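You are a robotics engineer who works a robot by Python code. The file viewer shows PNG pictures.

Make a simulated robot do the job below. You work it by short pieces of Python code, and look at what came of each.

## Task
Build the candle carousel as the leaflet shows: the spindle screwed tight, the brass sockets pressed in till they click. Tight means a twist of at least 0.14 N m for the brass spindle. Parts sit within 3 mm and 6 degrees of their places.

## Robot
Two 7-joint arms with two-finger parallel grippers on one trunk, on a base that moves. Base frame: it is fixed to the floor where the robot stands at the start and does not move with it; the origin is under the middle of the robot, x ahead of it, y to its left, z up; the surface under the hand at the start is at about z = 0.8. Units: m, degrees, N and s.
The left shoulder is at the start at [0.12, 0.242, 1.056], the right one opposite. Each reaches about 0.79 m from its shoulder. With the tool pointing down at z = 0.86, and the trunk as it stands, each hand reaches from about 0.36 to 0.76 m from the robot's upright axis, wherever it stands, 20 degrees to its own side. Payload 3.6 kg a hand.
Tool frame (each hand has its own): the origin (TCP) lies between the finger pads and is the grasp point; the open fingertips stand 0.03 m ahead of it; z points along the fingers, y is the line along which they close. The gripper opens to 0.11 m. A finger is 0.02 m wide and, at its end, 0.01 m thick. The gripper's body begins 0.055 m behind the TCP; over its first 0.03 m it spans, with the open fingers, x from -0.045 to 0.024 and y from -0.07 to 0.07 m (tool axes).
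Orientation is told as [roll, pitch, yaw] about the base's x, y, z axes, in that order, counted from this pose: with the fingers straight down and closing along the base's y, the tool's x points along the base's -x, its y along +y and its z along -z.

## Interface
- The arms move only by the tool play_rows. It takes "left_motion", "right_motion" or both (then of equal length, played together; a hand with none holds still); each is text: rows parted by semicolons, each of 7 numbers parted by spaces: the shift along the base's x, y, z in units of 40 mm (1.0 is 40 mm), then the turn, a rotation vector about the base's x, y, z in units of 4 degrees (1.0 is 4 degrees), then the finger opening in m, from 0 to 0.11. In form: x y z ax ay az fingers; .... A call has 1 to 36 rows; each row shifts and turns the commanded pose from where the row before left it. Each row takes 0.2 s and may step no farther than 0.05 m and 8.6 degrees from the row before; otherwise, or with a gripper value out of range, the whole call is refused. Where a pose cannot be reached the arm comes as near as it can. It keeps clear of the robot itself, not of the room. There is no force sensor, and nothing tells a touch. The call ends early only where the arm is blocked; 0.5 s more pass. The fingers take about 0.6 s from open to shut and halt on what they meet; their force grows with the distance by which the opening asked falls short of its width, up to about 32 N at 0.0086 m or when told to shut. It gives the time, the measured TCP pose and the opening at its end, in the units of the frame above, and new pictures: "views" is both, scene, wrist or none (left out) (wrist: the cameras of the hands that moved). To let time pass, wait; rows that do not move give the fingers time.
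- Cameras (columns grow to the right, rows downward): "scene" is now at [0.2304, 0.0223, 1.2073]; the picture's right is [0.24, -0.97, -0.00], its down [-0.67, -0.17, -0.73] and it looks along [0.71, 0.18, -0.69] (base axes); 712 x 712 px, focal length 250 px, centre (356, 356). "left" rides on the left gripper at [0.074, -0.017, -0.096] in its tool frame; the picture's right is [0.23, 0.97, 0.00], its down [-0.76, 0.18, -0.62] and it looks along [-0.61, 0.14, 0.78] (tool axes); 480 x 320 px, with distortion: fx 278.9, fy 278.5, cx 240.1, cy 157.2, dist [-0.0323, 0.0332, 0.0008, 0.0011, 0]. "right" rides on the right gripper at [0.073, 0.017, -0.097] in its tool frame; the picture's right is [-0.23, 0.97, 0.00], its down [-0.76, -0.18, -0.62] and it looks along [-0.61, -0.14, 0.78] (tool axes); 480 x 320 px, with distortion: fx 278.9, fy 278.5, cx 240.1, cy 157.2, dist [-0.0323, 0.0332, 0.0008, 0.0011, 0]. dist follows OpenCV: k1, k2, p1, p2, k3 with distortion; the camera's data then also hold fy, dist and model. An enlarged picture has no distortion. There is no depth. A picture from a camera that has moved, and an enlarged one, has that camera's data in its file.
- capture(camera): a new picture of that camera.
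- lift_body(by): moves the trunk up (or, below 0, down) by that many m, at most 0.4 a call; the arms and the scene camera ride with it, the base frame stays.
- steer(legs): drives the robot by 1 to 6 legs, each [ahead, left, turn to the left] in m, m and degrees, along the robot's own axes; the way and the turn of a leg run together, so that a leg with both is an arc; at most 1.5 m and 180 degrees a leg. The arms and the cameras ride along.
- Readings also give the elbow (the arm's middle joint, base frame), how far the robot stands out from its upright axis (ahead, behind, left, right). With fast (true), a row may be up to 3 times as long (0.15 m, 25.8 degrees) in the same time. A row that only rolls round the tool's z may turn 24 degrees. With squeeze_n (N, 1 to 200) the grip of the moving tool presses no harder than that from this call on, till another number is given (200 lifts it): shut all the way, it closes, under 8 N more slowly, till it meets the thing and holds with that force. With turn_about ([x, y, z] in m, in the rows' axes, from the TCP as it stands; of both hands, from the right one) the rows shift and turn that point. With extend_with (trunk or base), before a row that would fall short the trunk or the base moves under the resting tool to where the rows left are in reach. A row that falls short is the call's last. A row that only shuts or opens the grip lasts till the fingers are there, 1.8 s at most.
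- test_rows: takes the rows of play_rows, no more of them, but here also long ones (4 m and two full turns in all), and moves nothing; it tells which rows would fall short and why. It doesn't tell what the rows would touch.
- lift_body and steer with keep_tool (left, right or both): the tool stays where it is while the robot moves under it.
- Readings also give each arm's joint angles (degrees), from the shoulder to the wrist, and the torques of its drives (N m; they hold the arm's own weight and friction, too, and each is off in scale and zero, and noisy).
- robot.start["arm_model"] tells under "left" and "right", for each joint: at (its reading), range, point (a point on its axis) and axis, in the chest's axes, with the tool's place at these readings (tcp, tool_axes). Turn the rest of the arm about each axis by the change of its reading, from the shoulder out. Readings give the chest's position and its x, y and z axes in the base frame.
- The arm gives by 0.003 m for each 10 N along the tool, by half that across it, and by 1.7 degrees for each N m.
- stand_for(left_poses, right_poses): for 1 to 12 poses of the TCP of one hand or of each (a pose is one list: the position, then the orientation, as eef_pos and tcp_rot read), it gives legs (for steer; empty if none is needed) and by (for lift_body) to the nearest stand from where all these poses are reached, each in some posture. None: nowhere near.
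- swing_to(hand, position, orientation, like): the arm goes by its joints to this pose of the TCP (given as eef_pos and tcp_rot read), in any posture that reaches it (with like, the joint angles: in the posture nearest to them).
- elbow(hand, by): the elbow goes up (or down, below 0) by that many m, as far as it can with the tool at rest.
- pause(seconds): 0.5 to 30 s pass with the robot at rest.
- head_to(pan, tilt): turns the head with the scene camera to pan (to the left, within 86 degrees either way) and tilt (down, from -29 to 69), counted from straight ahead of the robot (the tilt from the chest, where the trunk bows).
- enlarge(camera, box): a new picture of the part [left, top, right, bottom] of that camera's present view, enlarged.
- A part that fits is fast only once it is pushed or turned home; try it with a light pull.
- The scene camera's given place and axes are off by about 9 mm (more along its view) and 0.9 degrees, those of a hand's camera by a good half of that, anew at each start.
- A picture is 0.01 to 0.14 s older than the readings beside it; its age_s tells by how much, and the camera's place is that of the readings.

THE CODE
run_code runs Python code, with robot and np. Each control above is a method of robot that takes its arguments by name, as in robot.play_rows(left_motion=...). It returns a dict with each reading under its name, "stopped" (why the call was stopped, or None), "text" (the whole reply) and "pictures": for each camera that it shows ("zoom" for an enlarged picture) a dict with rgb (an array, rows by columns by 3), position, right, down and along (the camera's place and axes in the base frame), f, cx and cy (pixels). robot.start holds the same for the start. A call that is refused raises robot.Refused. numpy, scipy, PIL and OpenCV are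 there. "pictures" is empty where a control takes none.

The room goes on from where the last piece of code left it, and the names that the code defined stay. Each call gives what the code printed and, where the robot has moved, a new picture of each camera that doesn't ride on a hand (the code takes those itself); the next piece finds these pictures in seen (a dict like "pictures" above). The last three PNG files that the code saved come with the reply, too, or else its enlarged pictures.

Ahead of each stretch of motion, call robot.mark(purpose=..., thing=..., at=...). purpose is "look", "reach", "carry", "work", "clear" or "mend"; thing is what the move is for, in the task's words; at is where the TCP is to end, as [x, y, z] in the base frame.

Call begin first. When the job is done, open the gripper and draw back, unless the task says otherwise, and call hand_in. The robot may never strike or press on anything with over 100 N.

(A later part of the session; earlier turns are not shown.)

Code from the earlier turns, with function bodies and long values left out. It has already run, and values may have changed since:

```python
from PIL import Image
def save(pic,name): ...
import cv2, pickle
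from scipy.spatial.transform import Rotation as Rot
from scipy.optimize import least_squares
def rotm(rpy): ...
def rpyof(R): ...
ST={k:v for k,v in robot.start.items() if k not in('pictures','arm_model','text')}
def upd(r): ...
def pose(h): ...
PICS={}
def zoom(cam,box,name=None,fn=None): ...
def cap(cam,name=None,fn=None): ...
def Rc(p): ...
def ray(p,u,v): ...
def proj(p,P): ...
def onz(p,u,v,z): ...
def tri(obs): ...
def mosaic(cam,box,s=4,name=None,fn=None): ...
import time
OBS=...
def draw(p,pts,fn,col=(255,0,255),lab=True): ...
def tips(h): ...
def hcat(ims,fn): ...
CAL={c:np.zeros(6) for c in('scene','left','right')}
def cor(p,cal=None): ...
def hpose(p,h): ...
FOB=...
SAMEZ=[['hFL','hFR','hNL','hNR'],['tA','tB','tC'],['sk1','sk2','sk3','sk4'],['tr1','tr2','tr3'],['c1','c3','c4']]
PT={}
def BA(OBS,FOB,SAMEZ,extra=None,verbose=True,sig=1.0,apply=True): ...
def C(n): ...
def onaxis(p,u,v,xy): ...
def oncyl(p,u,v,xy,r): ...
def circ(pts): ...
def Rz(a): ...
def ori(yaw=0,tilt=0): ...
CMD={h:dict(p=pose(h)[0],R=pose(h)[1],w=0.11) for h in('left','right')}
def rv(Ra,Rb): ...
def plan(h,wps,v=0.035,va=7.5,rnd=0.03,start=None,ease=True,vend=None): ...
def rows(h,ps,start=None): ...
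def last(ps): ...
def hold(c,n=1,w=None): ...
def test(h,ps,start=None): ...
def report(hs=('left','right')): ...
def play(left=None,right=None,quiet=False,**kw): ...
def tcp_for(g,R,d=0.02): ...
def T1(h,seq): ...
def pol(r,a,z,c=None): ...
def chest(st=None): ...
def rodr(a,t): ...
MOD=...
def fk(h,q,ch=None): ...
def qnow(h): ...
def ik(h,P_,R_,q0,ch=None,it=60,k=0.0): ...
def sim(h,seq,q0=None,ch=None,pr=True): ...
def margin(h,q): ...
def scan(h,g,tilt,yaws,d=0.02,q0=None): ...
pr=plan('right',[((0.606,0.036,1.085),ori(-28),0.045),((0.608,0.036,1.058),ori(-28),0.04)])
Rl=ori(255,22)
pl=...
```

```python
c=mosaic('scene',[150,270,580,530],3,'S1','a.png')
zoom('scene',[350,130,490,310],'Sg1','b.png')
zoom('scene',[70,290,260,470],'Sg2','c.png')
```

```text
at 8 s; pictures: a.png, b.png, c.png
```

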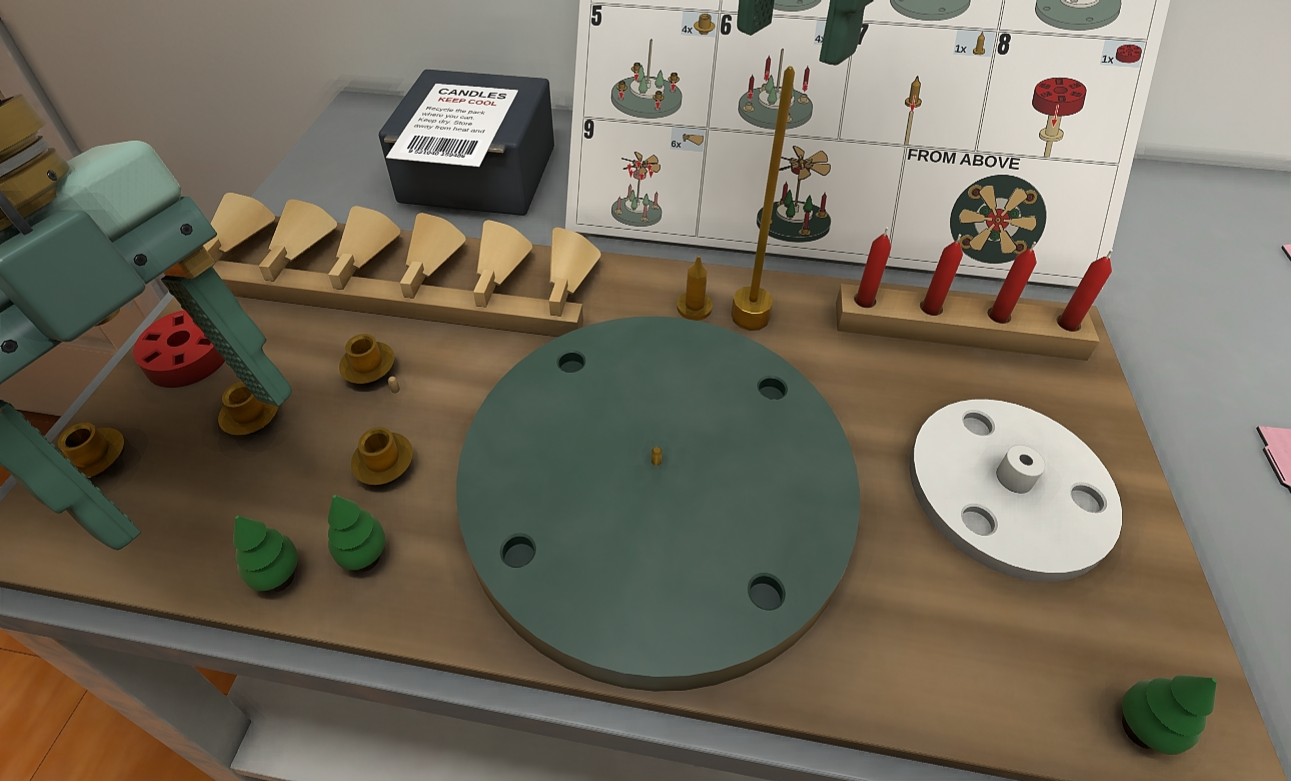

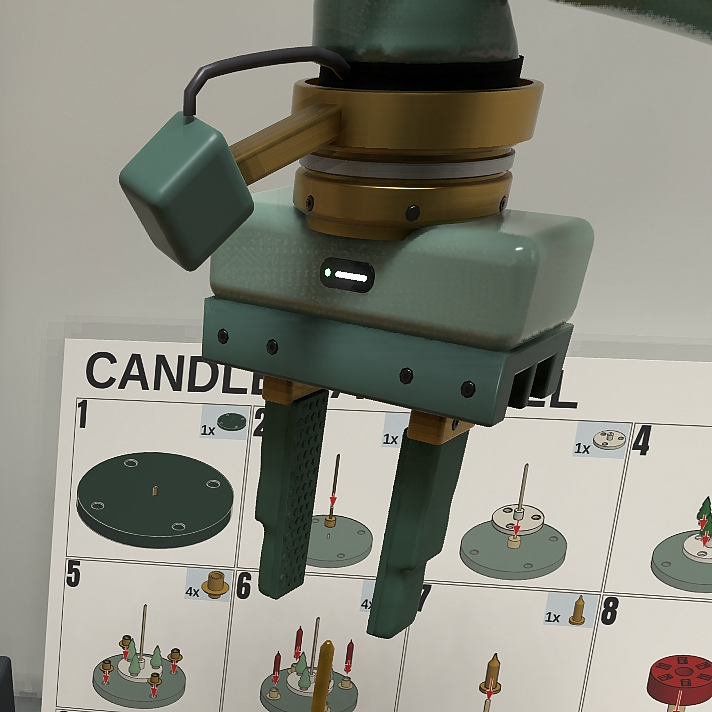

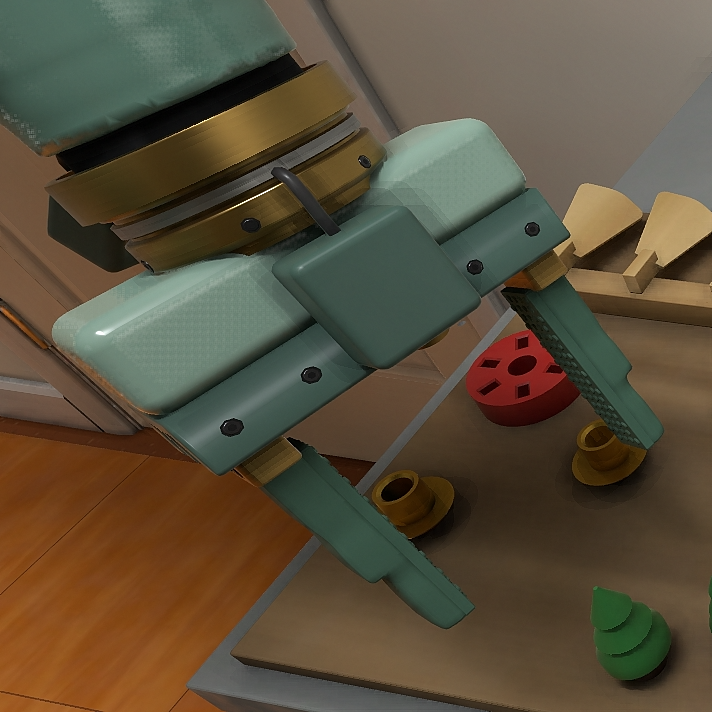

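```python
def add(k,*o): OBS.setdefault(k,[]).extend(o)
add('hNL',('L1',252,358),('S1',518,551));add('hFL',('L1',648,353),('S1',571,362));add('hNR',('L1',251,523),('S1',766,592));add('hFR',('L1',534,527),('S1',772,388))
add('tr2',('L1',116,151),('S1',238,518));add('tr1',('L1',213,291),('S1',335,497));add('sk2',('L1',444,140),('S1',375,441));add('captip',('L1',820,538),('R1',765,16),('S1',698,258))
add('tA',('R1',287,200),('S1',978,423));add('tB',('R1',136,55),('S1',979,520));add('tC',('R1',131,219),('S1',1088,498));add('tH',('R1',164,180),('S1',1026,460))
add('c1',('R1',533,325),('S1',886,230));add('c3',('R1',390,470),('S1',1033,244));add('c4',('R1',331,528),('S1',1111,251));add('c2',('S1',960,237))
OBS.pop('c2')
OBS['boss']=[('R1',667,81),('L1',733,509),('R0',611,402),('Sboss',460,403,3)]
add('rodtip',('R1',675,321),('Sg1',327,641,2),('S1',790,67))
add('stud',('S1',657,449),('Sstud',340,298,3))
FOB+=[('L1','left',1,1,327,314),('L1','left',-1,1,287,404),('R1','right',1,-1,526,328),('R1','right',-1,-1,559,417),('Sg2','left',-1,1,663,431),('Sg2','left',-1,-1,474,607)][:4]
P=BA(OBS,FOB,SAMEZ)
h=[P[k] for k in('hFL','hFR','hNR','hNL')];c=np.mean(h,0);print(c,[np.linalg.norm(a-c) for a in h])
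```

```text
cost 92.93999163860592 n 240 fg [-0.2541  1.3138 -0.8466]
scene [-8.1379 -5.0413 -0.8129] [ 0.3773 -0.8054 -0.1548] sd [0.64 0.71 0.54] [0.09 0.09 0.04]
left [ 0.806   7.5804 -1.0876] [-0.2169  0.4725 -0.2871] sd [0.26 0.5  0.64] [0.08 0.06 0.06]
right [-0.1312  0.6481 -2.3959] [-0.2489  0.2883 -0.0692] sd [0.26 0.51 0.66] [0.08 0.08 0.06]
hFL [0.525  0.1434 0.8319] [0.4 0.4 0.8] []
hFR [0.536  0.0141 0.8319] [0.5 0.4 0.8] [('L1', [-0.45, 0.13])]
hNL [0.3953 0.1325 0.832 ] [0.3 0.4 0.8] []
hNR [0.4064 0.0027 0.832 ] [0.4 0.4 0.8] [('L0', [0.83, -0.09]), ('S1', [0.67, -0.11])]
stud [0.4657 0.0733 0.8448] [0.9 0.5 1.8] [('S0', [0.22, 0.44])]
tA [ 0.547  -0.1123  0.8231] [0.5 0.4 0.9] [('R0', [0.11, 0.51])]
tB [ 0.4796 -0.1071  0.8231] [0.5 0.4 0.9] []
tC [ 0.509  -0.168   0.8231] [0.5 0.5 0.9] [('S0', [0.21, 0.62]), ('R0', [0.17, 0.9])]
tH [ 0.5121 -0.1291  0.8425] [0.5 0.5 1. ] []
sk1 [0.4963 0.2778 0.842 ] [0.7 0.6 0.8] [('S0', [-0.98, 0.39]), ('L0', [-0.59, 0.37])]
sk2 [0.4321 0.2334 0.842 ] [0.3 0.4 0.8] [('L0', [-0.57, 0.75])]
sk3 [0.4422 0.3308 0.842 ] [0.6 0.6 0.8] []
sk4 [0.3917 0.4056 0.842 ] [0.5 0.7 0.8] [('S0', [-0.71, 0.3]), ('L0', [-0.42, 0.28])]
tr1 [0.3786 0.2175 0.8784] [0.3 0.3 0.7] [('S0', [-0.42, -0.29]), ('L0', [-0.27, -0.62])]
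tr2 [0.3568 0.2576 0.8784] [0.3 0.3 0.7] [('S0', [-0.46, -0.13]), ('L0', [-0.44, -0.18]), ('S1', [-0.47, 0.03])]
tr3 [ 0.3941 -0.1744  0.8784] [0.4 0.5 0.7] [('S0', [-0.03, 0.55])]
captip [0.6125 0.0769 0.8621] [0.5 0.4 0.9] [('S0', [1.03, -0.55]), ('L0', [0.55, 0.3]), ('L1', [0.33, -0.46]), ('R1', [-0.78, -0.38]), ('S1', [0.49, -0.97])]
boss [0.6133 0.0358 0.8286] [0.5 0.4 1. ] [('R1', [-0.47, -0.1])]
c1 [ 0.6298 -0.0407  0.898 ] [0.5 0.4 1. ] [('S0', [0.89, -1.0]), ('R1', [-0.0, -0.64]), ('S1', [0.56, -1.12])]
c3 [ 0.6373 -0.1308  0.8981] [0.6 0.5 1. ] [('S0', [0.39, -0.95]), ('R1', [0.48, -1.21]), ('S1', [1.17, -0.4])]
c4 [ 0.6407 -0.1757  0.8981] [0.6 0.6 1. ] [('R0', [-0.4, 0.67]), ('R1', [0.37, -0.81]), ('S1', [0.28, 0.46])]
peg [0.4885 0.2557 0.8239] [1.4 0.9 2.5] []
rodtip [0.6136 0.0362 1.0117] [0.5 0.4 1.1] [('Sg1', [0.42, 0.02])]
[(('left', 1, 1, 'Lf2'), [-0.39, 0.29]), (('left', -1, 1, 'Lf2'), [-0.7, 0.41]), (('right', 1, -1, 'Rf1'), [-0.22, 0.5]), (('right', -1, -1, 'Rf1'), [-0.11, 0.33]), (('left', 1, 1, 'Sf1'), [-0.69, 0.32]), (('left', -1, 1, 'Sf1'), [1.02, -0.54]), (('left', 1, -1, 'Sf1'), [1.54, 0.62]), (('right', -1, -1, 'Sf2'), [-1.29, -0.59]), (('right', 1, -1, 'Sf2'), [-0.43, 0.05]), (('left', 1, 1, 'L1'), [1.08, -0.28]), (('left', -1, 1, 'L1'), [1.12, -0.21]), (('right', 1, -1, 'R1'), [0.22, -0.69]), (('right', -1, -1, 'R1'), [0.27, -0.59])]
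[0.4657 0.0732 0.8319] [np.float64(0.09197596241176786), np.float64(0.09185170105124747), np.float64(0.09206482672993248), np.float64(0.0920696681696084)]
at 8 s; pictures: none, as the robot has not moved
```

```python
def tips2(h):
    return tips(h)
a=mosaic('left',[110,50,350,160],5,'Lf3');draw(cor(a),tips('left'),'a.png')
b=mosaic('right',[150,65,340,170],6,'Rf3');draw(cor(b),tips('right'),'b.png')
print(ST['left_width'],ST['right_width'])
for i in range(3):
    p=cap('right');print(p['position'],p['along'])
```

```text
0.0702 0.04
[0.552  0.0855 1.1564] [ 0.4711 -0.4117 -0.7801]
[0.552  0.0855 1.1564] [ 0.4711 -0.4117 -0.7801]
[0.552  0.0855 1.1564] [ 0.4711 -0.4117 -0.7801]
at 8 s; pictures: a.png, b.png
```

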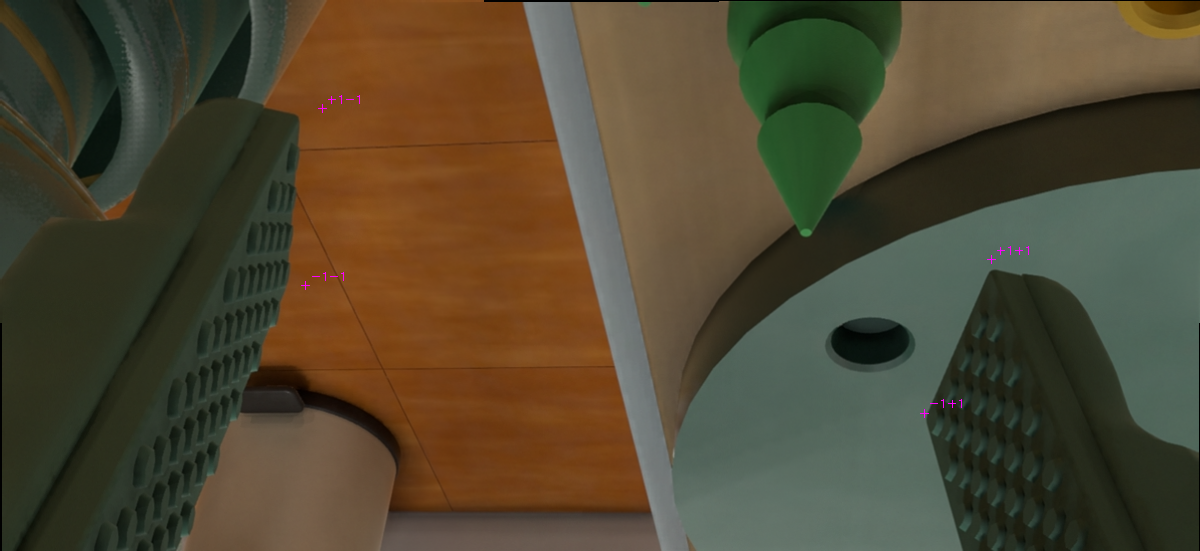

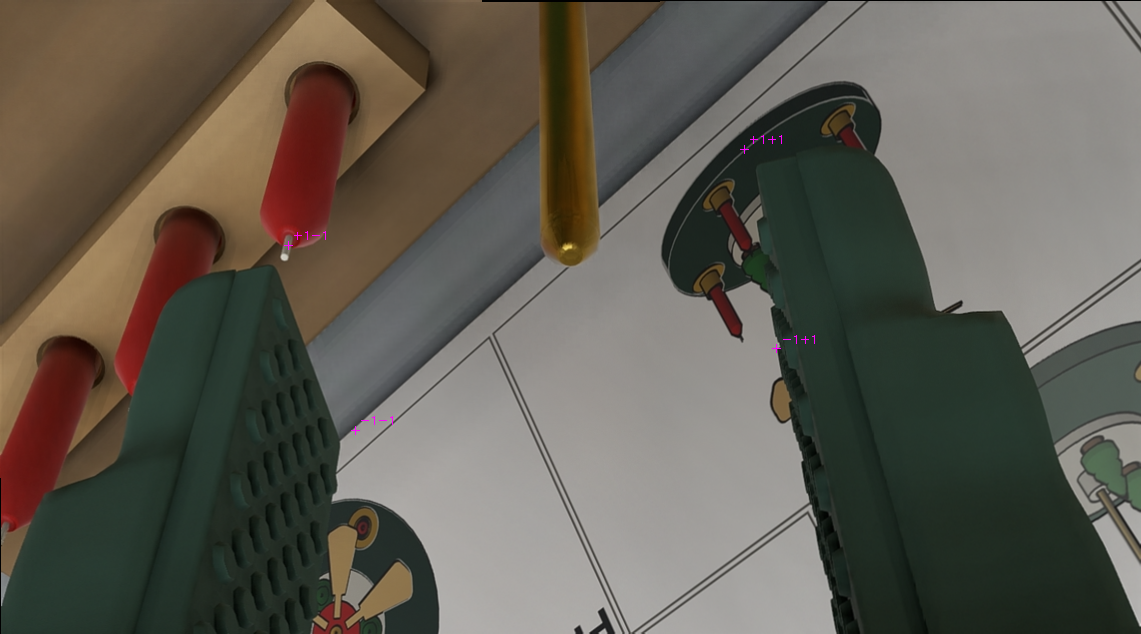

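```python
for n in['L0','Lf1','L1','Lf3','R0','Rf1','R1','Rf3']:
    p=PICS[n];T,R,w=hpose(p,p['cam']);print(n,R.T@(p['position']-T)*1000,Rot.from_matrix(R.T@Rc(p)).as_rotvec(degrees=True),p['f'],p['cx'],p['cy'])
for n in['S0','S1']:
    p=PICS[n];t,R=chest(p['st']);print(n,p['position'],R.T@(p['position']-t)*1000,Rot.from_matrix(R.T@Rc(p)).as_rotvec(degrees=True),p['st']['head pan, tilt'],p['st']['chest axes'])
for h in MOD: a=fk(h,qnow(h));print(a[0]-pose(h)[0],np.degrees(rv(a[1],pose(h)[1])))
```

```text
L0 [ 74.5    -17.4399 -97.1398] [-32.6412 -25.8506  73.7752] 829.5333333333334 661.0 474.0
Lf1 [ 74.5    -17.4399 -97.1398] [-32.6412 -25.8506  73.7752] 1645.4000000000003 1074.0 701.0
L1 [ 72.9332 -18.0989 -96.5115] [-32.4513 -25.8283  73.8626] 832.5 121.0 475.0
Lf3 [ 72.9332 -18.0989 -96.5115] [-32.4513 -25.8283  73.8626] 1380.0666666666666 652.0 537.0
R0 [ 72.8  16.9 -97.1] [-27.3584 -34.404   98.6983] 831.8 332.0 475.0
Rf1 [ 72.8  16.9 -97.1] [-27.3584 -34.404   98.6983] 1650.7166666666665 957.0 344.0
R1 [ 72.2733  16.7505 -97.6263] [-27.4219 -34.6311  98.7076] 829.088888888889 661.0 474.0
Rf3 [ 72.2733  16.7505 -97.6263] [-27.4219 -34.6311  98.7076] 1665.4 542.0 556.0
S0 [0.2304 0.0223 1.2073] [ 81.8787  23.3854 176.133 ] [-99.1766  75.0423 -50.2003] [14.0, 43.2] [[0.9595, 0.0, -0.2819], [0.0, 1.0, -0.0001], [0.2819, 0.0001, 0.9595]]
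S1 [0.2282 0.0224 1.2115] [ 83.444   22.3853 176.6309] [-99.3643  75.2376 -49.9846] [13.9, 43.2] [[0.9609, 0.0, -0.277], [0.0, 1.0, -0.0001], [0.277, 0.0001, 0.9609]]
[-0.0013 -0.0001 -0.0005] [0.0252 0.1531 0.1112]
[-0.002  -0.0017  0.0004] [0.0629 0.0472 0.0172]
at 8 s; pictures: none, as the robot has not moved
```

```python
def key(p): return (p['cam'],p['st']['t'])
def orth(R): U,_,V=np.linalg.svd(R);return U@V
HP={}  # (hand,t)->(given cam pos, given cam R, tcp pos, tcp R)
def reg(p):
    if p['cam']!='scene' and key(p) not in HP:
        T,R,w=hpose(p,p['cam']);HP[key(p)]=(np.array(p['position']),orth(Rc(p)),T,R)
for p in PICS.values(): reg(p)
def mount(h):
    "tool pose in the given camera frame, averaged over all readings"
    v=[x for k,x in HP.items() if k[0]==h]
    return np.mean([Rcm.T@(T-c) for c,Rcm,T,R in v],0),Rot.from_matrix([Rcm.T@R for c,Rcm,T,R in v]).mean().as_matrix()
DP={}
def cor(p,cal=None,dp=None):
    c=(cal or CAL)[p['cam']]+(DP if dp is None else dp).get(key(p),0);R=Rc(p);q=dict(p)
    q['position']=np.array(p['position'])+R@c[:3];R2=R@Rot.from_rotvec(c[3:]).as_matrix()
    q['right'],q['down'],q['along']=R2.T
    return q
MN={h:np.zeros(6) for h in('left','right')};FG=np.zeros(3)
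def toolfrom(c,Rcm,h,mn=None,m0=None):
    t,R=m0 or mount(h);d=(mn or MN)[h];return c+Rcm@(t+d[:3]),Rcm@Rot.from_rotvec(d[3:]).as_matrix()@R
from scipy.sparse import lil_matrix
def BA(OBS,FOB,SAMEZ,extra=None,verbose=True,sp=0.0003,sr=0.05,apply=True,show=None):
    global FG
    names=list(OBS);cams=['scene','left','right'];hs=['left','right']
    keys=sorted({key(PICS[o[0]]) for k in names for o in OBS[k]}|{key(PICS[f[0]]) for f in FOB});nk=len(keys);M0={h:mount(h) for h in hs}
    x0=np.concatenate([CAL[c] for c in cams]+[MN[h] for h in hs]+[FG]+[DP.get(k,np.zeros(6)) for k in keys]+[PT[k] if k in PT else tri([(cor(PICS[o[0]]),o[1],o[2]) for o in OBS[k]])[0] for k in names]);o0=33+6*nk
    def res(x,det=False):
        cal={c:x[6*i:6*i+6] for i,c in enumerate(cams)};mn={h:x[18+6*i:24+6*i] for i,h in enumerate(hs)};fg=x[30:33]
        dp={k:x[33+6*i:39+6*i] for i,k in enumerate(keys)};P={k:x[o0+3*i:o0+3+3*i] for i,k in enumerate(names)}
        cp={};r=[];D={};tp={}
        def g(n):
            if n not in cp: cp[n]=cor(PICS[n],cal,dp);cp[n]['Rc']=Rc(cp[n])
            return cp[n]
        def pj(q,X): c=q['Rc'].T@(X-q['position']);return np.array([q['cx']+q['f']*c[0]/c[2],q['cy']+q['f']*c[1]/c[2]]),c[2]
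        def tl(k):
            if k not in tp:
                c,Rcm,_,_=HP[k];d=dp.get(k,np.zeros(6));tp[k]=toolfrom(c+Rcm@d[:3],Rcm@Rot.from_rotvec(d[3:]).as_matrix(),k[0],mn,M0[k[0]])
            return tp[k]
        for k in names:
            for o in OBS[k]:
                n,u,v=o[:3];q=g(n);e,d=pj(q,P[k]);e=e-(u,v)
                s=np.hypot(0.7*(o[3] if len(o)>3 else 1),q['f']*0.0001/d);r+=list(e/s);D[(k,n)]=np.round(e/q['f']*d*1000,2)
        for n,h,sx,sy,u,v in FOB:
            q=g(n);T,R=tl((h,q['st']['t']));w=q['st'][h+'_width'];X=T+R@np.array([sx*(0.01+fg[0]),sy*(w/2+fg[1]),0.03+fg[2]])
            e,d=pj(q,X);e=(e-(u,v))/q['f']*d
            r+=list(e/(0.0002 if q['cam']==h else 0.0004));D[(h,sx,sy,n)]=np.round(e*1000,2)
        for h in hs:
            n=len([k for k in HP if k[0]==h]);r+=list(mn[h][:3]/(0.0007/np.sqrt(n)))+list(mn[h][3:]/np.radians(0.12/np.sqrt(n)))
        for k in keys: r+=list(dp[k][:3]/sp)+list(dp[k][3:]/np.radians(sr))
        for grp in SAMEZ:
            z=[P[k][2] for k in grp if k in P];r+=[(a-np.mean(z))/0.0001 for a in z]
        for c in cams:
            s=1 if c=='scene' else .55;r+=list(cal[c][:3]/(0.007*s))+list(cal[c][3:]/np.radians(0.7*s))
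        r+=list(fg/np.array([0.0005,0.0007,0.0005]))
        if extra: r+=list(extra(P))
        return (np.array(r),D,cal,P,fg,mn,dp) if det else np.array(r)
    s=least_squares(res,x0,x_scale=0.001,loss='soft_l1',f_scale=2.,max_nfev=25,ftol=1e-4)
    r,D,cal,P,fg,mn,dp=res(s.x,True)
    sd=np.sqrt(np.diag(np.linalg.pinv(s.jac.T@s.jac)))
    if apply: CAL.update(cal);PT.update(P);MN.update(mn);DP.update(dp);FG=fg
    print('cost',round(s.cost,1),'n',len(r),'fg',fg*1000)
    if verbose:
        for i,c in enumerate(cams): print(c,cal[c][:3]*1000,np.degrees(cal[c][3:]),'sd',np.round(sd[6*i:6*i+3]*1000,2),np.round(np.degrees(sd[6*i+3:6*i+6]),2))
        for k in keys: print(k,np.round(dp[k][:3]*1000,2),np.round(np.degrees(dp[k][3:]),2))
        for h in hs: print('mn',h,np.round(mn[h][:3]*1000,2),np.round(np.degrees(mn[h][3:]),2))
        for i,k in enumerate(names): print(k,P[k],np.round(sd[o0+3*i:o0+3+3*i]*1000,1),[(o[0],D[(k,o[0])].tolist()) for o in OBS[k] if np.abs(D[(k,o[0])]).max()>0.45])
        print([(k,v.tolist()) for k,v in D.items() if len(k)==4 and np.abs(v).max()>0.3])
    return P
FOB=FOB[:14]+[('Lf3','left',1,-1,299,115),('Lf3','left',1,1,992,269),('Lf3','left',-1,1,926,419),('Rf3','right',1,-1,274,264),('Rf3','right',-1,-1,340,441),('Rf3','right',1,1,756,166)]
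for k in ('c1','c3','c4'):
    OBS[k]=[o+(2.5,) if o[0][0]=='S' and len(o)==3 else o for o in OBS[k]]
t0=time.time()
for sp,sr in((0.00002,0.003),(0.0003,0.05),(0.0006,0.1)): P=BA(OBS,FOB,SAMEZ,sp=sp,sr=sr,verbose=sp in(0.00002,0.0006),apply=False)
print(time.time()-t0)
```

```text
cost 56.9 n 292 fg [-0.302   1.0418 -0.2224]
scene [-7.0323 -3.22   -1.7376] [ 0.5036 -0.8836 -0.1062] sd [0.61 0.68 0.45] [0.09 0.07 0.05]
left [ 0.8404  6.1424 -0.3636] [-0.2781  0.4225 -0.1983] sd [0.34 0.67 0.54] [0.09 0.06 0.05]
right [-2.485  -0.5551 -2.2479] [-0.3568  0.492  -0.0649] sd [0.58 0.58 0.6 ] [0.08 0.08 0.06]
('left', 0.0) [-0.  0.  0.] [-0. -0. -0.]
('left', 8.1) [ 0. -0. -0.] [0. 0. 0.]
('right', 0.0) [-0.  0. -0.] [-0. -0.  0.]
('right', 8.1) [-0. -0.  0.] [ 0. -0. -0.]
('scene', 0.0) [-0.  0. -0.] [-0. -0.  0.]
('scene', 8.1) [ 0. -0.  0.] [ 0.  0. -0.]
mn left [-0.34 -0.71 -0.28] [ 0.01 -0.03 -0.04]
mn right [-1.83 -0.17 -0.76] [ 0.01 -0.04  0.06]
hFL [0.5248 0.1431 0.8307] [0.3 0.4 0.8] []
hFR [0.5358 0.0134 0.8307] [0.4 0.4 0.8] []
hNL [0.3949 0.1322 0.8307] [0.3 0.3 0.8] []
hNR [0.4059 0.0022 0.8307] [0.3 0.4 0.8] []
stud [0.4653 0.0728 0.8436] [0.7 0.4 1.4] []
tA [ 0.5464 -0.113   0.8223] [0.4 0.4 0.8] []
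tB [ 0.4791 -0.1079  0.8223] [0.4 0.4 0.8] []
tC [ 0.5085 -0.1688  0.8223] [0.4 0.4 0.8] [('R0', [0.14, 0.51])]
tH [ 0.5116 -0.1299  0.8417] [0.4 0.4 0.8] []
sk1 [0.496  0.2776 0.841 ] [0.6 0.5 0.8] [('S0', [-0.68, 0.52])]
sk2 [0.4318 0.2334 0.841 ] [0.3 0.3 0.8] [('L0', [-0.35, 0.83])]
sk3 [0.4419 0.3308 0.841 ] [0.4 0.4 0.8] []
sk4 [0.3915 0.4057 0.841 ] [0.4 0.5 0.8] []
tr1 [0.3782 0.2174 0.877 ] [0.3 0.3 0.7] [('L0', [-0.2, -0.63])]
tr2 [0.3565 0.2576 0.877 ] [0.3 0.3 0.7] []
tr3 [ 0.3937 -0.1758  0.877 ] [0.3 0.6 0.7] []
captip [0.6118 0.0764 0.8613] [0.4 0.4 0.8] [('S0', [0.87, -0.12]), ('S1', [0.33, -0.52])]
boss [0.6127 0.0353 0.828 ] [0.4 0.4 0.9] []
c1 [ 0.6288 -0.0415  0.8984] [0.4 0.4 0.8] [('S0', [1.0, -1.36]), ('S1', [0.69, -1.45])]
c3 [ 0.6365 -0.1315  0.8984] [0.4 0.5 0.8] [('S0', [0.62, -1.44]), ('S1', [1.3, -0.95])]
c4 [ 0.6396 -0.176   0.8984] [0.4 0.5 0.8] [('S0', [-0.1, -0.56]), ('R0', [-0.25, 0.55])]
peg [0.4877 0.2553 0.8238] [1.  0.6 1.8] []
rodtip [0.6116 0.0355 1.012 ] [0.5 0.4 0.9] []
[(('left', 1, 1, 'Sf1'), [-0.79, 0.33]), (('left', -1, 1, 'Sf1'), [0.36, -0.23]), (('left', 1, -1, 'Sf1'), [0.33, 0.31]), (('right', -1, -1, 'Sf2'), [-0.73, -0.34]), (('right', 1, 1, 'Sf2'), [0.46, 0.29])]
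cost 50.8 n 292 fg [-0.3252  0.9481 -0.1497]
cost 46.8 n 292 fg [-0.3389  0.8893 -0.0573]
scene [-7.0726 -4.0492 -0.2885] [ 0.4421 -0.9761 -0.1359] sd [0.91 0.95 0.88] [0.13 0.13 0.11]
left [0.7596 6.3892 0.3924] [-0.273   0.538  -0.1438] sd [0.52 0.66 0.71] [0.12 0.12 0.09]
right [-0.9557 -0.2316 -1.0126] [-0.2028  0.5222 -0.2081] sd [0.6  0.65 0.69] [0.14 0.13 0.1 ]
('left', 0.0) [-0.35  0.18  0.01] [ 0.    0.01 -0.06]
('left', 8.1) [ 0.24 -0.49 -0.23] [ 0.01 -0.02  0.02]
('right', 0.0) [-0.12  0.26 -0.32] [-0.09  0.02  0.05]
('right', 8.1) [-0.33 -0.39 -0.01] [ 0.09 -0.03 -0.05]
('scene', 0.0) [-0.08 -0.06 -0.04] [-0.01 -0.01 -0.  ]
('scene', 8.1) [0.03 0.03 0.04] [ 0.01 -0.01  0.  ]
mn left [-0.08 -0.28 -0.15] [ 0.01 -0.02 -0.02]
mn right [-0.29 -0.08 -0.2 ] [ 0.   -0.01  0.01]
hFL [0.5248 0.144  0.8311] [0.7 0.6 1.1] []
hFR [0.536  0.0146 0.8311] [0.8 0.7 1.1] []
hNL [0.3954 0.1329 0.8311] [0.6 0.6 1.1] []
hNR [0.4066 0.0033 0.8311] [0.6 0.7 1.1] []
stud [0.4656 0.0737 0.8442] [0.9 0.7 1.6] [('S1', [0.0, 0.48])]
tA [ 0.5468 -0.1114  0.8227] [0.9 0.9 1.1] []
tB [ 0.4797 -0.1065  0.8227] [0.8 0.9 1.1] []
tC [ 0.5092 -0.1671  0.8227] [0.9 1.  1.1] [('R0', [0.19, 0.47])]
tH [ 0.5122 -0.1283  0.842 ] [0.9 0.9 1.1] []
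sk1 [0.4961 0.2781 0.8415] [0.8 0.8 1. ] [('S0', [-0.64, 0.42])]
sk2 [0.4321 0.2339 0.8415] [0.6 0.6 1. ] [('L0', [-0.36, 0.78])]
sk3 [0.442  0.3311 0.8415] [0.7 0.8 1. ] []
sk4 [0.3916 0.4059 0.8415] [0.7 1.  1. ] []
tr1 [0.3787 0.2179 0.8772] [0.5 0.6 0.9] [('L0', [-0.12, -0.61])]
tr2 [0.357  0.258  0.8772] [0.6 0.6 0.9] []
tr3 [ 0.3948 -0.1743  0.8772] [0.7 1.  0.9] []
captip [0.6115 0.0775 0.8618] [0.8 0.7 1.1] [('S0', [0.96, -0.15]), ('S1', [0.34, -0.48])]
boss [0.6123 0.0366 0.8286] [0.9 0.7 1.2] []
c1 [ 0.629  -0.0399  0.8982] [0.9 0.8 1. ] [('S0', [0.89, -1.22]), ('S1', [0.51, -1.27])]
c3 [ 0.6369 -0.1296  0.8982] [1. 1. 1.] [('S0', [0.39, -1.41]), ('S1', [1.02, -0.89])]
c4 [ 0.6401 -0.1739  0.8982] [1.1 1.1 1. ] [('S0', [-0.37, -0.56])]
peg [0.4879 0.2558 0.8242] [1.1 0.9 1.9] []
rodtip [0.612  0.0366 1.0117] [0.8 0.6 1. ] []
[(('left', 1, 1, 'Sf1'), [-0.79, 0.36]), (('left', -1, 1, 'Sf1'), [0.35, -0.21]), (('left', 1, -1, 'Sf1'), [0.34, 0.37]), (('right', -1, -1, 'Sf2'), [-0.58, -0.41]), (('right', 1, 1, 'Sf2'), [0.36, 0.17])]
21.792571544647217
at 8 s; pictures: none, as the robot has not moved
```

```python
P=BA(OBS,FOB,SAMEZ,sp=0.00025,sr=0.04,verbose=False)
def look(h,name=None,fn=None):
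    p=cap(h,name,fn);reg(p);return p
def truetool(h):
    k=(h,ST['t'])
    if k not in HP: look(h)
    c,Rcm,_,_=HP[k];d=DP.get(k,np.zeros(6));return toolfrom(c+Rcm@d[:3],Rcm@Rot.from_rotvec(d[3:]).as_matrix(),h)
def off(h):
    T,R=truetool(h);return T-CMD[h]['p'],np.degrees(rv(CMD[h]['R'],R))
print(off('right'),off('left'),P['rodtip'],P['boss'],P['stud'])
o=off('right')[0]
g=(P['rodtip']+P['boss'])/2
tgt=np.array([g[0],g[1],0.992])-o
robot.mark(purpose='reach',thing='brass spindle',at=tgt.tolist())
ps=plan('right',[(tgt+[0,0,0.045],None,0.03),(tgt,None,0.016)],v=0.02)
r=play(right=ps)
print(off('right'))
a=mosaic('right',[170,10,330,170],4,'R2');T,R=truetool('right')
draw(cor(a),{'tcp':T,'tip':T+R@[0,0,0.03],'t2':T+R@[0,0,0.015],'boss':P['boss'],'rt':P['rodtip']},'a.png');
zoom('scene',[385,255,455,325],'Sg3','b.png');
```

```text
cost 52.0 n 292 fg [-0.3208  0.9665 -0.1726]
(array([-0.0008, -0.    ,  0.0014]), array([-0.116 , -0.0915, -0.0686])) (array([-0.0009, -0.0001,  0.0007]), array([-0.0885,  0.1071, -0.2562])) [0.6119 0.0363 1.0119] [0.6127 0.0361 0.8283] [0.4656 0.0733 0.8439]
right t 9.7 [0.6126 0.0357 0.9929] [-0.3, -0.1, -28.0] w 0.0156 err mm [-0.5 -0.5  2.3] deg [-0.31  0.05 -0.  ] 
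   q [125.9, -8.9, -104.9, 42.9, -101.2, 113.8, -139.6] tau [16.61, 3.52, 4.69, -2.76, -0.06, 0.1, 0.06]
(array([-0.0012,  0.0002,  0.0026]), array([-0.2558,  0.1329, -0.0579]))
at 10 s; pictures: scene, a.png, b.png
```

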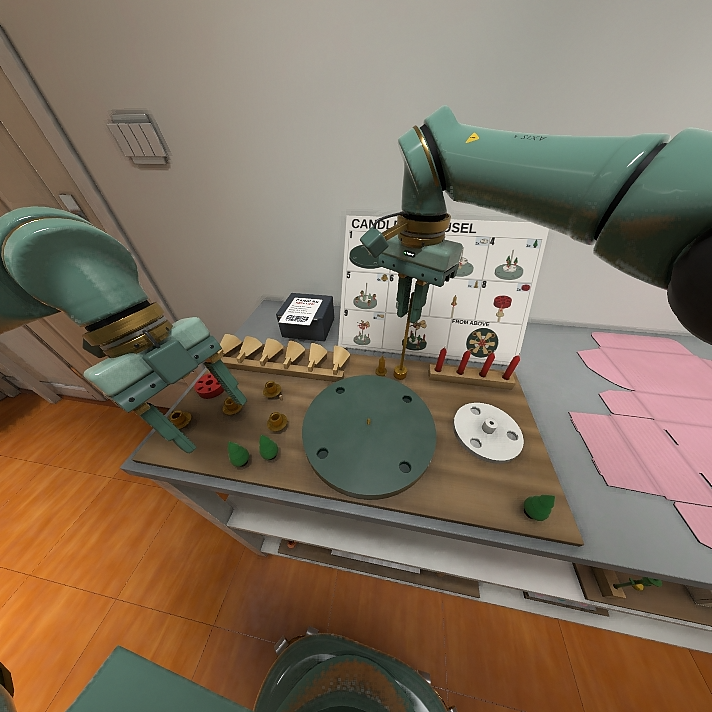

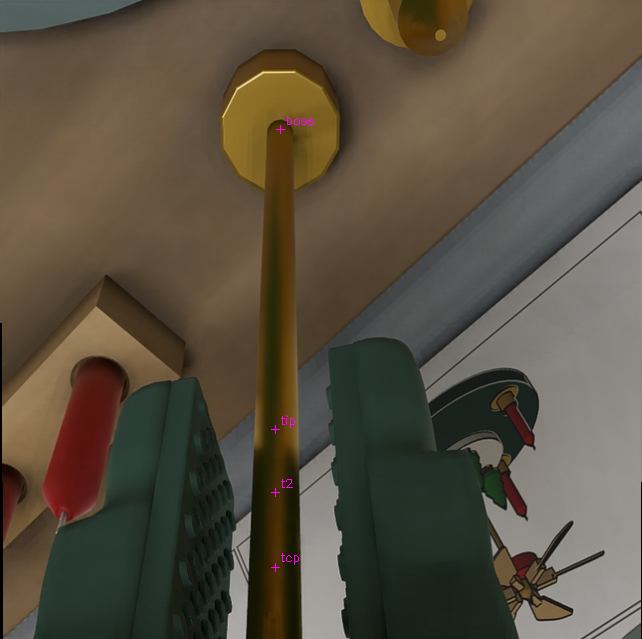

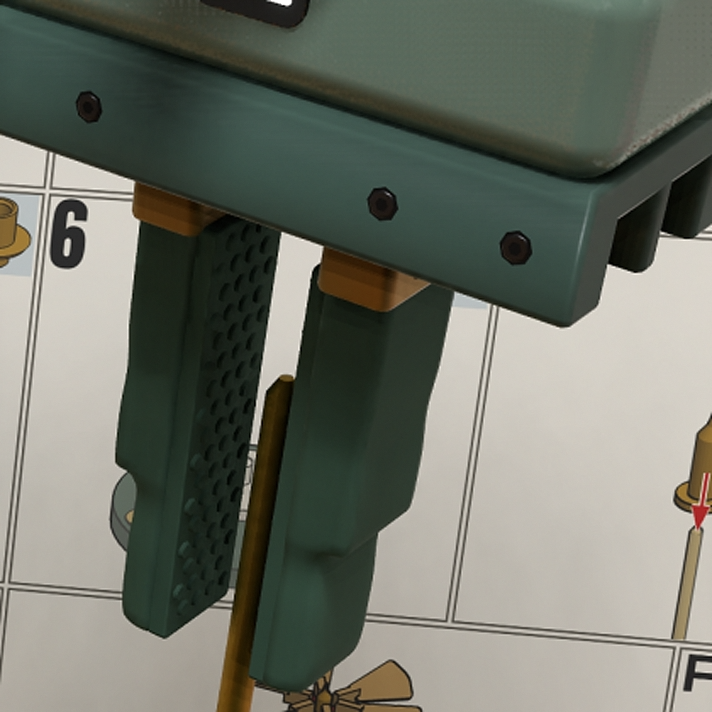

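```python
r=play(right=hold(CMD['right'],1,0.0))
T,R=truetool('right');GRIP_SP=R.T@(np.array([g[0],g[1],0.812])-T);print(GRIP_SP)
p0=CMD['right']['p']
o=np.array([-0.0005,0,0.0012])
tgt=np.array([P['stud'][0],P['stud'][1],T[2]+0.040])-o
ps=plan('right',[(p0+[0,0,0.05],None,None),(tgt+[0.01,-0.003,0.012],ori(24),None),(tgt,ori(26),None)],v=0.03,rnd=0.02)
print(len(ps),test('right',ps));sim('right',[(p[0],p[1]) for p in ps[-1:]])
robot.mark(purpose='carry',thing='brass spindle',at=tgt.tolist())
r=play(right=ps)
print(off('right'))
a=mosaic('right',[150,0,330,170],4,'R3');T,R=truetool('right')
draw(cor(a),{'tcp':T,'tip':T+R@[0,0,0.03],'boss':T+R@(GRIP_SP-[0,0,0.016]),'stud':P['stud']},'a.png');
zoom('scene',[335,365,405,435],'Sg4','b.png');
```

```text
right t 10.2 [0.6131 0.0358 0.993 ] [-0.3, 0.0, -28.0] w 0.0054 err mm [-0.  -0.4  2.4] deg [-0.26  0.14 -0.  ] 
   q [125.9, -9.1, -104.9, 42.4, -101.2, 113.9, -140.0] tau [15.21, 2.47, 4.27, -2.25, -0.11, 0.06, 0.1]
[-0.0003  0.0005  0.1813]
11 every row is in reach
   [0.4661 0.0733 1.0321] [ 0.  0. 26.] q [ 135.   -1.  -95.   80.  -96.  109. -161.] err 0.0 elbow [ 0.39 -0.21  1.21]
right t 12.9 [0.4655 0.0724 1.0324] [-0.1, 0.3, 25.9] w 0.0054 err mm [-0.6 -0.9  0.3] deg [-0.22  0.23 -0.1 ] 
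   q [135.2, -0.7, -93.8, 80.9, -96.6, 110.7, -160.9] tau [13.54, 4.64, 6.74, -3.25, 0.03, 0.06, 0.09]
(array([ 0.0007, -0.0025,  0.0007]), array([-0.0636,  0.1624, -0.2173]))
at 13 s; pictures: scene, a.png, b.png
```

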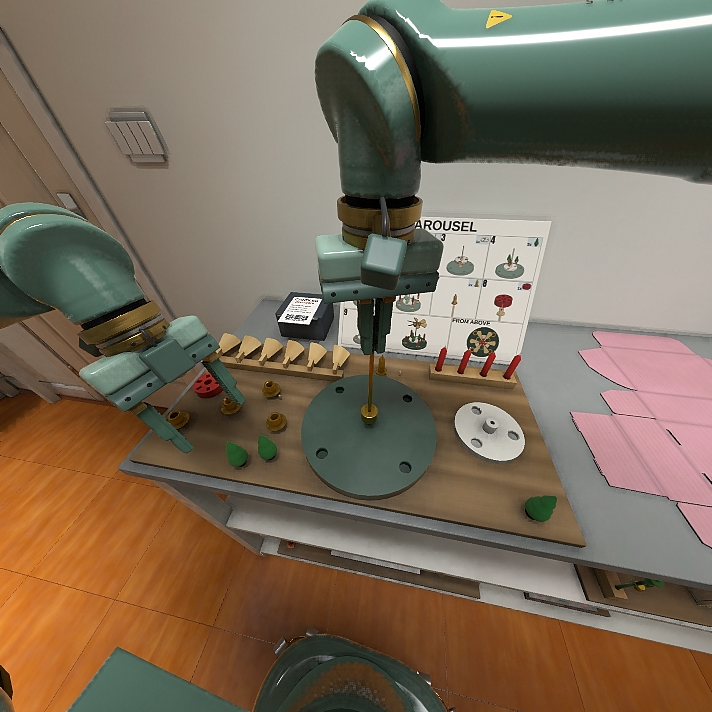

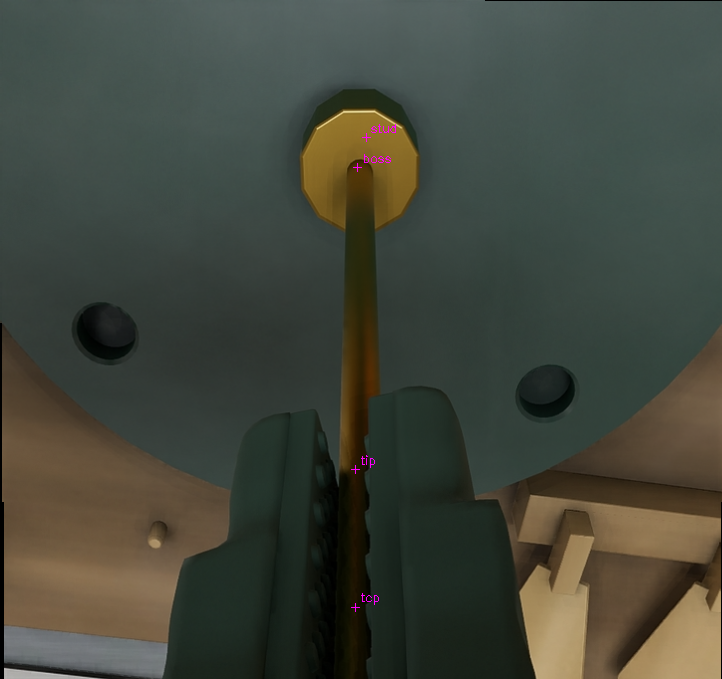

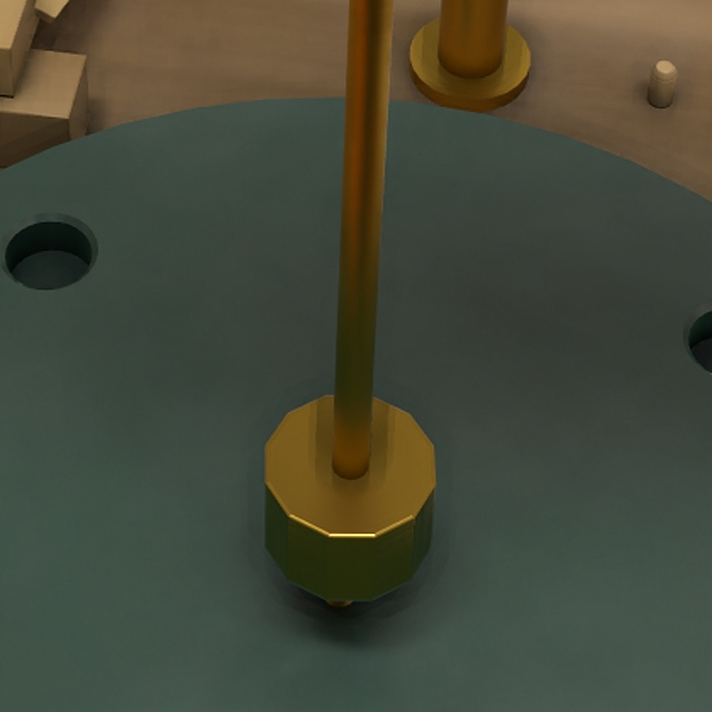

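```python
from scipy.ndimage import map_coordinates, gaussian_filter
def pjN(p,X):
    c=(np.asarray(X)-p['position'])@Rc(p);return np.stack([p['cx']+p['f']*c[...,0]/c[...,2],p['cy']+p['f']*c[...,1]/c[...,2]],-1)
def rect(p,c,half=0.015,n=300):
    "top-down view of plane z=c[2]; up=+x, left=+y"
    s=np.linspace(half,-half,n);X=np.stack([c[0]+s[:,None]+0*s[None],c[1]+s[None]+0*s[:,None],np.full((n,n),c[2])],-1)
    uv=pjN(p,X).astype(np.float32);return cv2.remap(p['rgb'],uv[...,0],uv[...,1],cv2.INTER_CUBIC)
def fitcirc(p,c,r,win=0.0008,fixr=False,angs=None,sign=0,it=4,sm=1.0):
    im=gaussian_filter(p['rgb'].astype(float),(sm,sm,0));c=np.array(c,float);a=np.radians(np.arange(0,360,5.) if angs is None else np.array(angs,float));U=np.c_[np.cos(a),np.sin(a),0*a]
    for k in range(it):
        w=win*(1 if k<it-2 else 0.5);t=np.linspace(-w,w,33);X=c+U[:,None]*(r+t)[None,:,None];uv=pjN(p,X)
        pr=np.stack([map_coordinates(im[...,j],[uv[...,1],uv[...,0]],order=1,mode='nearest') for j in range(3)],-1)
        g=np.gradient(pr,axis=1);G=np.linalg.norm(g,axis=-1) if sign==0 else sign*g.sum(-1)
        i=G[:,1:-1].argmax(1)+1;n=np.arange(len(a));y0,y1,y2=G[n,i-1],G[n,i],G[n,i+1];ok=(y1>=y0)&(y1>=y2)&(y1>0)
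        d=t[i]+(t[1]-t[0])*np.clip(0.5*(y0-y2)/np.minimum(y0-2*y1+y2,-1e-9),-1,1)
        A=np.c_[U[:,:2],np.zeros(len(a)) if fixr else np.ones(len(a))];W=ok*np.minimum(y1/(np.median(y1)+1e-9),1.5);W0=W.copy()
        for _ in range(8):
            s=np.linalg.lstsq(A*W[:,None],d*W,rcond=None)[0];e=d-A@s;W=W0/np.sqrt(1+(e/0.00012)**4)
        c[:2]+=s[:2];r+=s[2]
    return c,r,float(np.mean(ok&(np.abs(e)<0.0002)))
def showc(items,fn,half=0.015):
    ims=[]
    for p,c,rs in items:
        im=rect(p,c,half);im=np.clip(im*(200./max(np.percentile(im,99),1)),0,255).astype(np.uint8).copy()
        for r in np.atleast_1d(rs):
            for a in np.radians(np.arange(0,360,15)): cv2.circle(im,(int(round(149.5+r/half*149.5*np.cos(a))),int(round(149.5+r/half*149.5*np.sin(a)))),1,(255,0,255),-1)
        ims.append(im)
    while len(ims)%4 and len(ims)>4: ims.append(ims[0]*0)
    out=np.vstack([np.hstack(ims[i:i+4]) for i in range(0,len(ims),4)]);Image.fromarray(out).save(fn)
mosaic('scene',[320,375,425,480],6,'S3')
items=[]
for n,ks in(('R3',['hFR','hFL']),('S3',['hFR','hFL','hNL','hNR'])):
    for k in ks:
        p=C(n);c0=PT[k].copy()
        if n=='R3': c0=onz(p,*( (105,333) if k=='hFR' else (546,392)),c0[2])
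        c,r,q=fitcirc(p,c0,0.0087,0.0006);print(n,k,(c-PT[k])*1000,r,q);items.append((p,c,r))
showc(items,'a.png')
```

```text
R3 hFR [ 0.8716 -0.4918  0.    ] 0.008297808515789594 0.7083333333333334
R3 hFL [ 1.5364 -1.1764  0.    ] 0.008656838298552225 0.5694444444444444
S3 hFR [-0.5151 -0.0009  0.    ] 0.008377477730637517 0.8611111111111112
S3 hFL [-0.5278 -0.0037  0.    ] 0.008409823202371996 0.7361111111111112
S3 hNL [-0.6638 -0.0359  0.    ] 0.008659860897175919 0.5972222222222222
S3 hNR [-0.7261  0.0627  0.    ] 0.00872283089547329 0.6527777777777778
at 13 s; pictures: a.png
```

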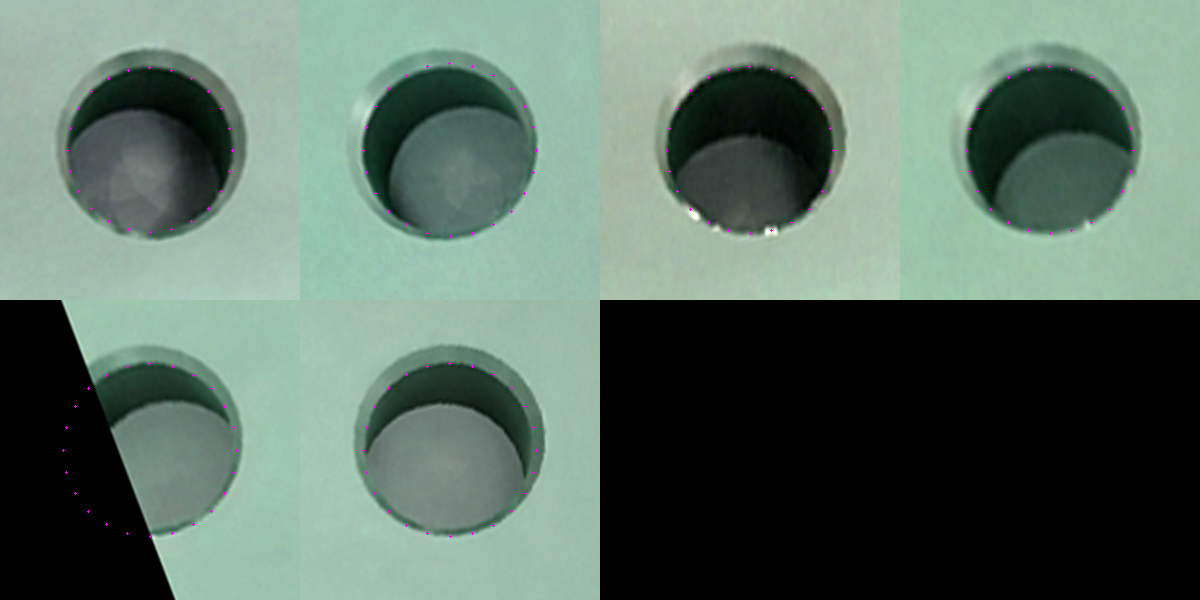

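```python
def gradim(p,sm=1.0):
    if '_g' not in p:
        im=np.log(gaussian_filter(p['rgb'].astype(np.float32),(sm,sm,0))+12);p['_g']=(np.gradient(im,axis=1),np.gradient(im,axis=0))
    return p['_g']
def model_pts(p,c,circles):
    az=np.degrees(np.arctan2(*(np.array(c[:2])-p['position'][:2])[::-1]));X=[];Tn=[]
    for dz,r,part in circles:
        a={'all':np.arange(0,360,5.),'far':az+np.arange(-80,81,5.),'near':az+180+np.arange(-80,81,5.)}[part] if isinstance(part,str) else az+np.array(part,float)
        a=np.radians(a);X.append(np.c_[r*np.cos(a),r*np.sin(a),dz+0*a]);Tn.append(np.c_[-np.sin(a),np.cos(a),0*a])
    return np.vstack(X),np.vstack(Tn)
def escore(p,src,Cs,X,Tn):
    gx,gy=gradim(src);W=Cs[:,None]+X[None];uv=pjN(p,W);t=pjN(p,W[len(W)//2]+1e-4*Tn)-uv[len(W)//2];t/=np.linalg.norm(t,axis=1)[:,None]+1e-12
    s=0
    for j in range(3):
        a=map_coordinates(gx[...,j],[uv[...,1],uv[...,0]],order=1,mode='constant');b=map_coordinates(gy[...,j],[uv[...,1],uv[...,0]],order=1,mode='constant')
        s=s+(a*t[:,1]-b*t[:,0])**2
    return (s**0.25).mean(1)
def match(n,c,circles,S=0.002):
    p=C(n);c=np.array(c,float);X,Tn=model_pts(p,c,circles)
    for s_,m in((S,int(S/0.00015)*2+1),(0.0002,11)):
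        d=np.linspace(-s_,s_,m);Cs=c+np.array([[a,b,0] for a in d for b in d]);sc=escore(p,PICS[n],Cs,X,Tn);c=Cs[sc.argmax()]
        if s_==S: q=sc.max()/np.median(sc)
    return c,round(float(q),2)
def showm(items,fn,half=0.015):
    ims=[]
    for n,c,circles in items:
        p=C(n);im=rect(p,c,half);im=np.clip(im*(215./max(np.percentile(im,98),1)),0,255).astype(np.uint8).copy()
        X,_=model_pts(p,c,circles)
        for x in X[::2]:
            W=c+x;W=p['position']+(W-p['position'])*(c[2]-p['position'][2])/(W[2]-p['position'][2]);d=(W-c)/half*149.5
            cv2.circle(im,(int(round(149.5-d[1])),int(round(149.5-d[0]))),1,(255,0,255),-1)
        cv2.putText(im,n,(2,12),0,0.45,(255,255,0),1);ims.append(im)
    k=4 if len(ims)<=12 else 6
    while len(ims)%k and len(ims)>k: ims.append(ims[0]*0)
    Image.fromarray(np.vstack([np.hstack(ims[i:i+k]) for i in range(0,len(ims),k)])).save(fn)
HOLE=[(0,0.0095,'all'),(-0.0012,0.0083,'far')]
def setobs(k,n,c,w=0.6):
    OBS[k]=[o for o in OBS.get(k,[]) if o[0]!=n]+[(n,*proj(C(n),c),w)]
items=[]
add('hFR',('R3',105,333),('S3',*proj(C('S3'),PT['hFR'])));add('hFL',('R3',546,392),('S3',*proj(C('S3'),PT['hFL'])));add('hNR',('S3',*proj(C('S3'),PT['hNR'])))
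for k in['hFL','hFR','hNL','hNR','tA','tB','tC']:
    for o in list(OBS[k]):
        n=o[0];c0=onz(C(n),o[1],o[2],PT[k][2]);c,q=match(n,c0,HOLE,0.0015);items.append((n,c,HOLE));setobs(k,n,c);print(k,n,np.round((c-PT[k])[:2]*1000,2),q,end=' | ')
showm(items,'a.png',0.013)
```

```text
hFL S0 [0.38 0.54] 1.14 | hFL L0 [ 0.74 -0.13] 1.19 | hFL R0 [0.98 0.82] 1.28 | hFL L1 [ 0.32 -0.3 ] 1.37 | hFL S1 [0.42 0.42] 1.14 | hFL R3 [ 2.  -0.4] 1.57 | hFL S3 [0.54 0.39] 1.48 | hFR S0 [0.29 0.2 ] 1.17 | hFR R0 [0.54 0.23] 1.28 | hFR L1 [ 0.43 -0.49] 1.09 | hFR S1 [0.6  0.21] 1.15 | hFR R3 [ 1.41 -0.64] 1.62 | hFR S3 [ 0.59 -0.03] 1.54 | hNL S0 [0.15 0.45] 1.3 | hNL L0 [ 0.35 -0.16] 1.35 | hNL L1 [ 0.02 -0.47] 1.34 | hNL S1 [0.34 0.42] 1.3 | hNR S0 [0.1  0.36] 1.37 | hNR L0 [ 0.36 -0.31] 1.38 | hNR L1 [ 0.02 -0.57] 1.09 | hNR S1 [0.34 0.42] 1.34 | hNR S3 [0.21 0.11] 1.88 | tA S0 [ 0.64 -0.06] 1.17 | tA R0 [0.7  0.01] 1.23 | tA R1 [ 0.32 -0.15] 1.35 | tA S1 [ 0.84 -0.03] 1.16 | tB S0 [ 0.71 -0.25] 1.27 | tB R0 [ 0.85 -0.06] 1.25 | tB R1 [ 0.2  -0.11] 1.43 | tB S1 [ 0.71 -0.21] 1.23 | tC S0 [ 0.55 -0.29] 1.21 | tC R0 [ 0.55 -0.08] 1.27 | tC R1 [ 0.05 -0.19] 1.34 | tC S1 [ 0.66 -0.39] 1.22 |
at 13 s; pictures: a.png
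```

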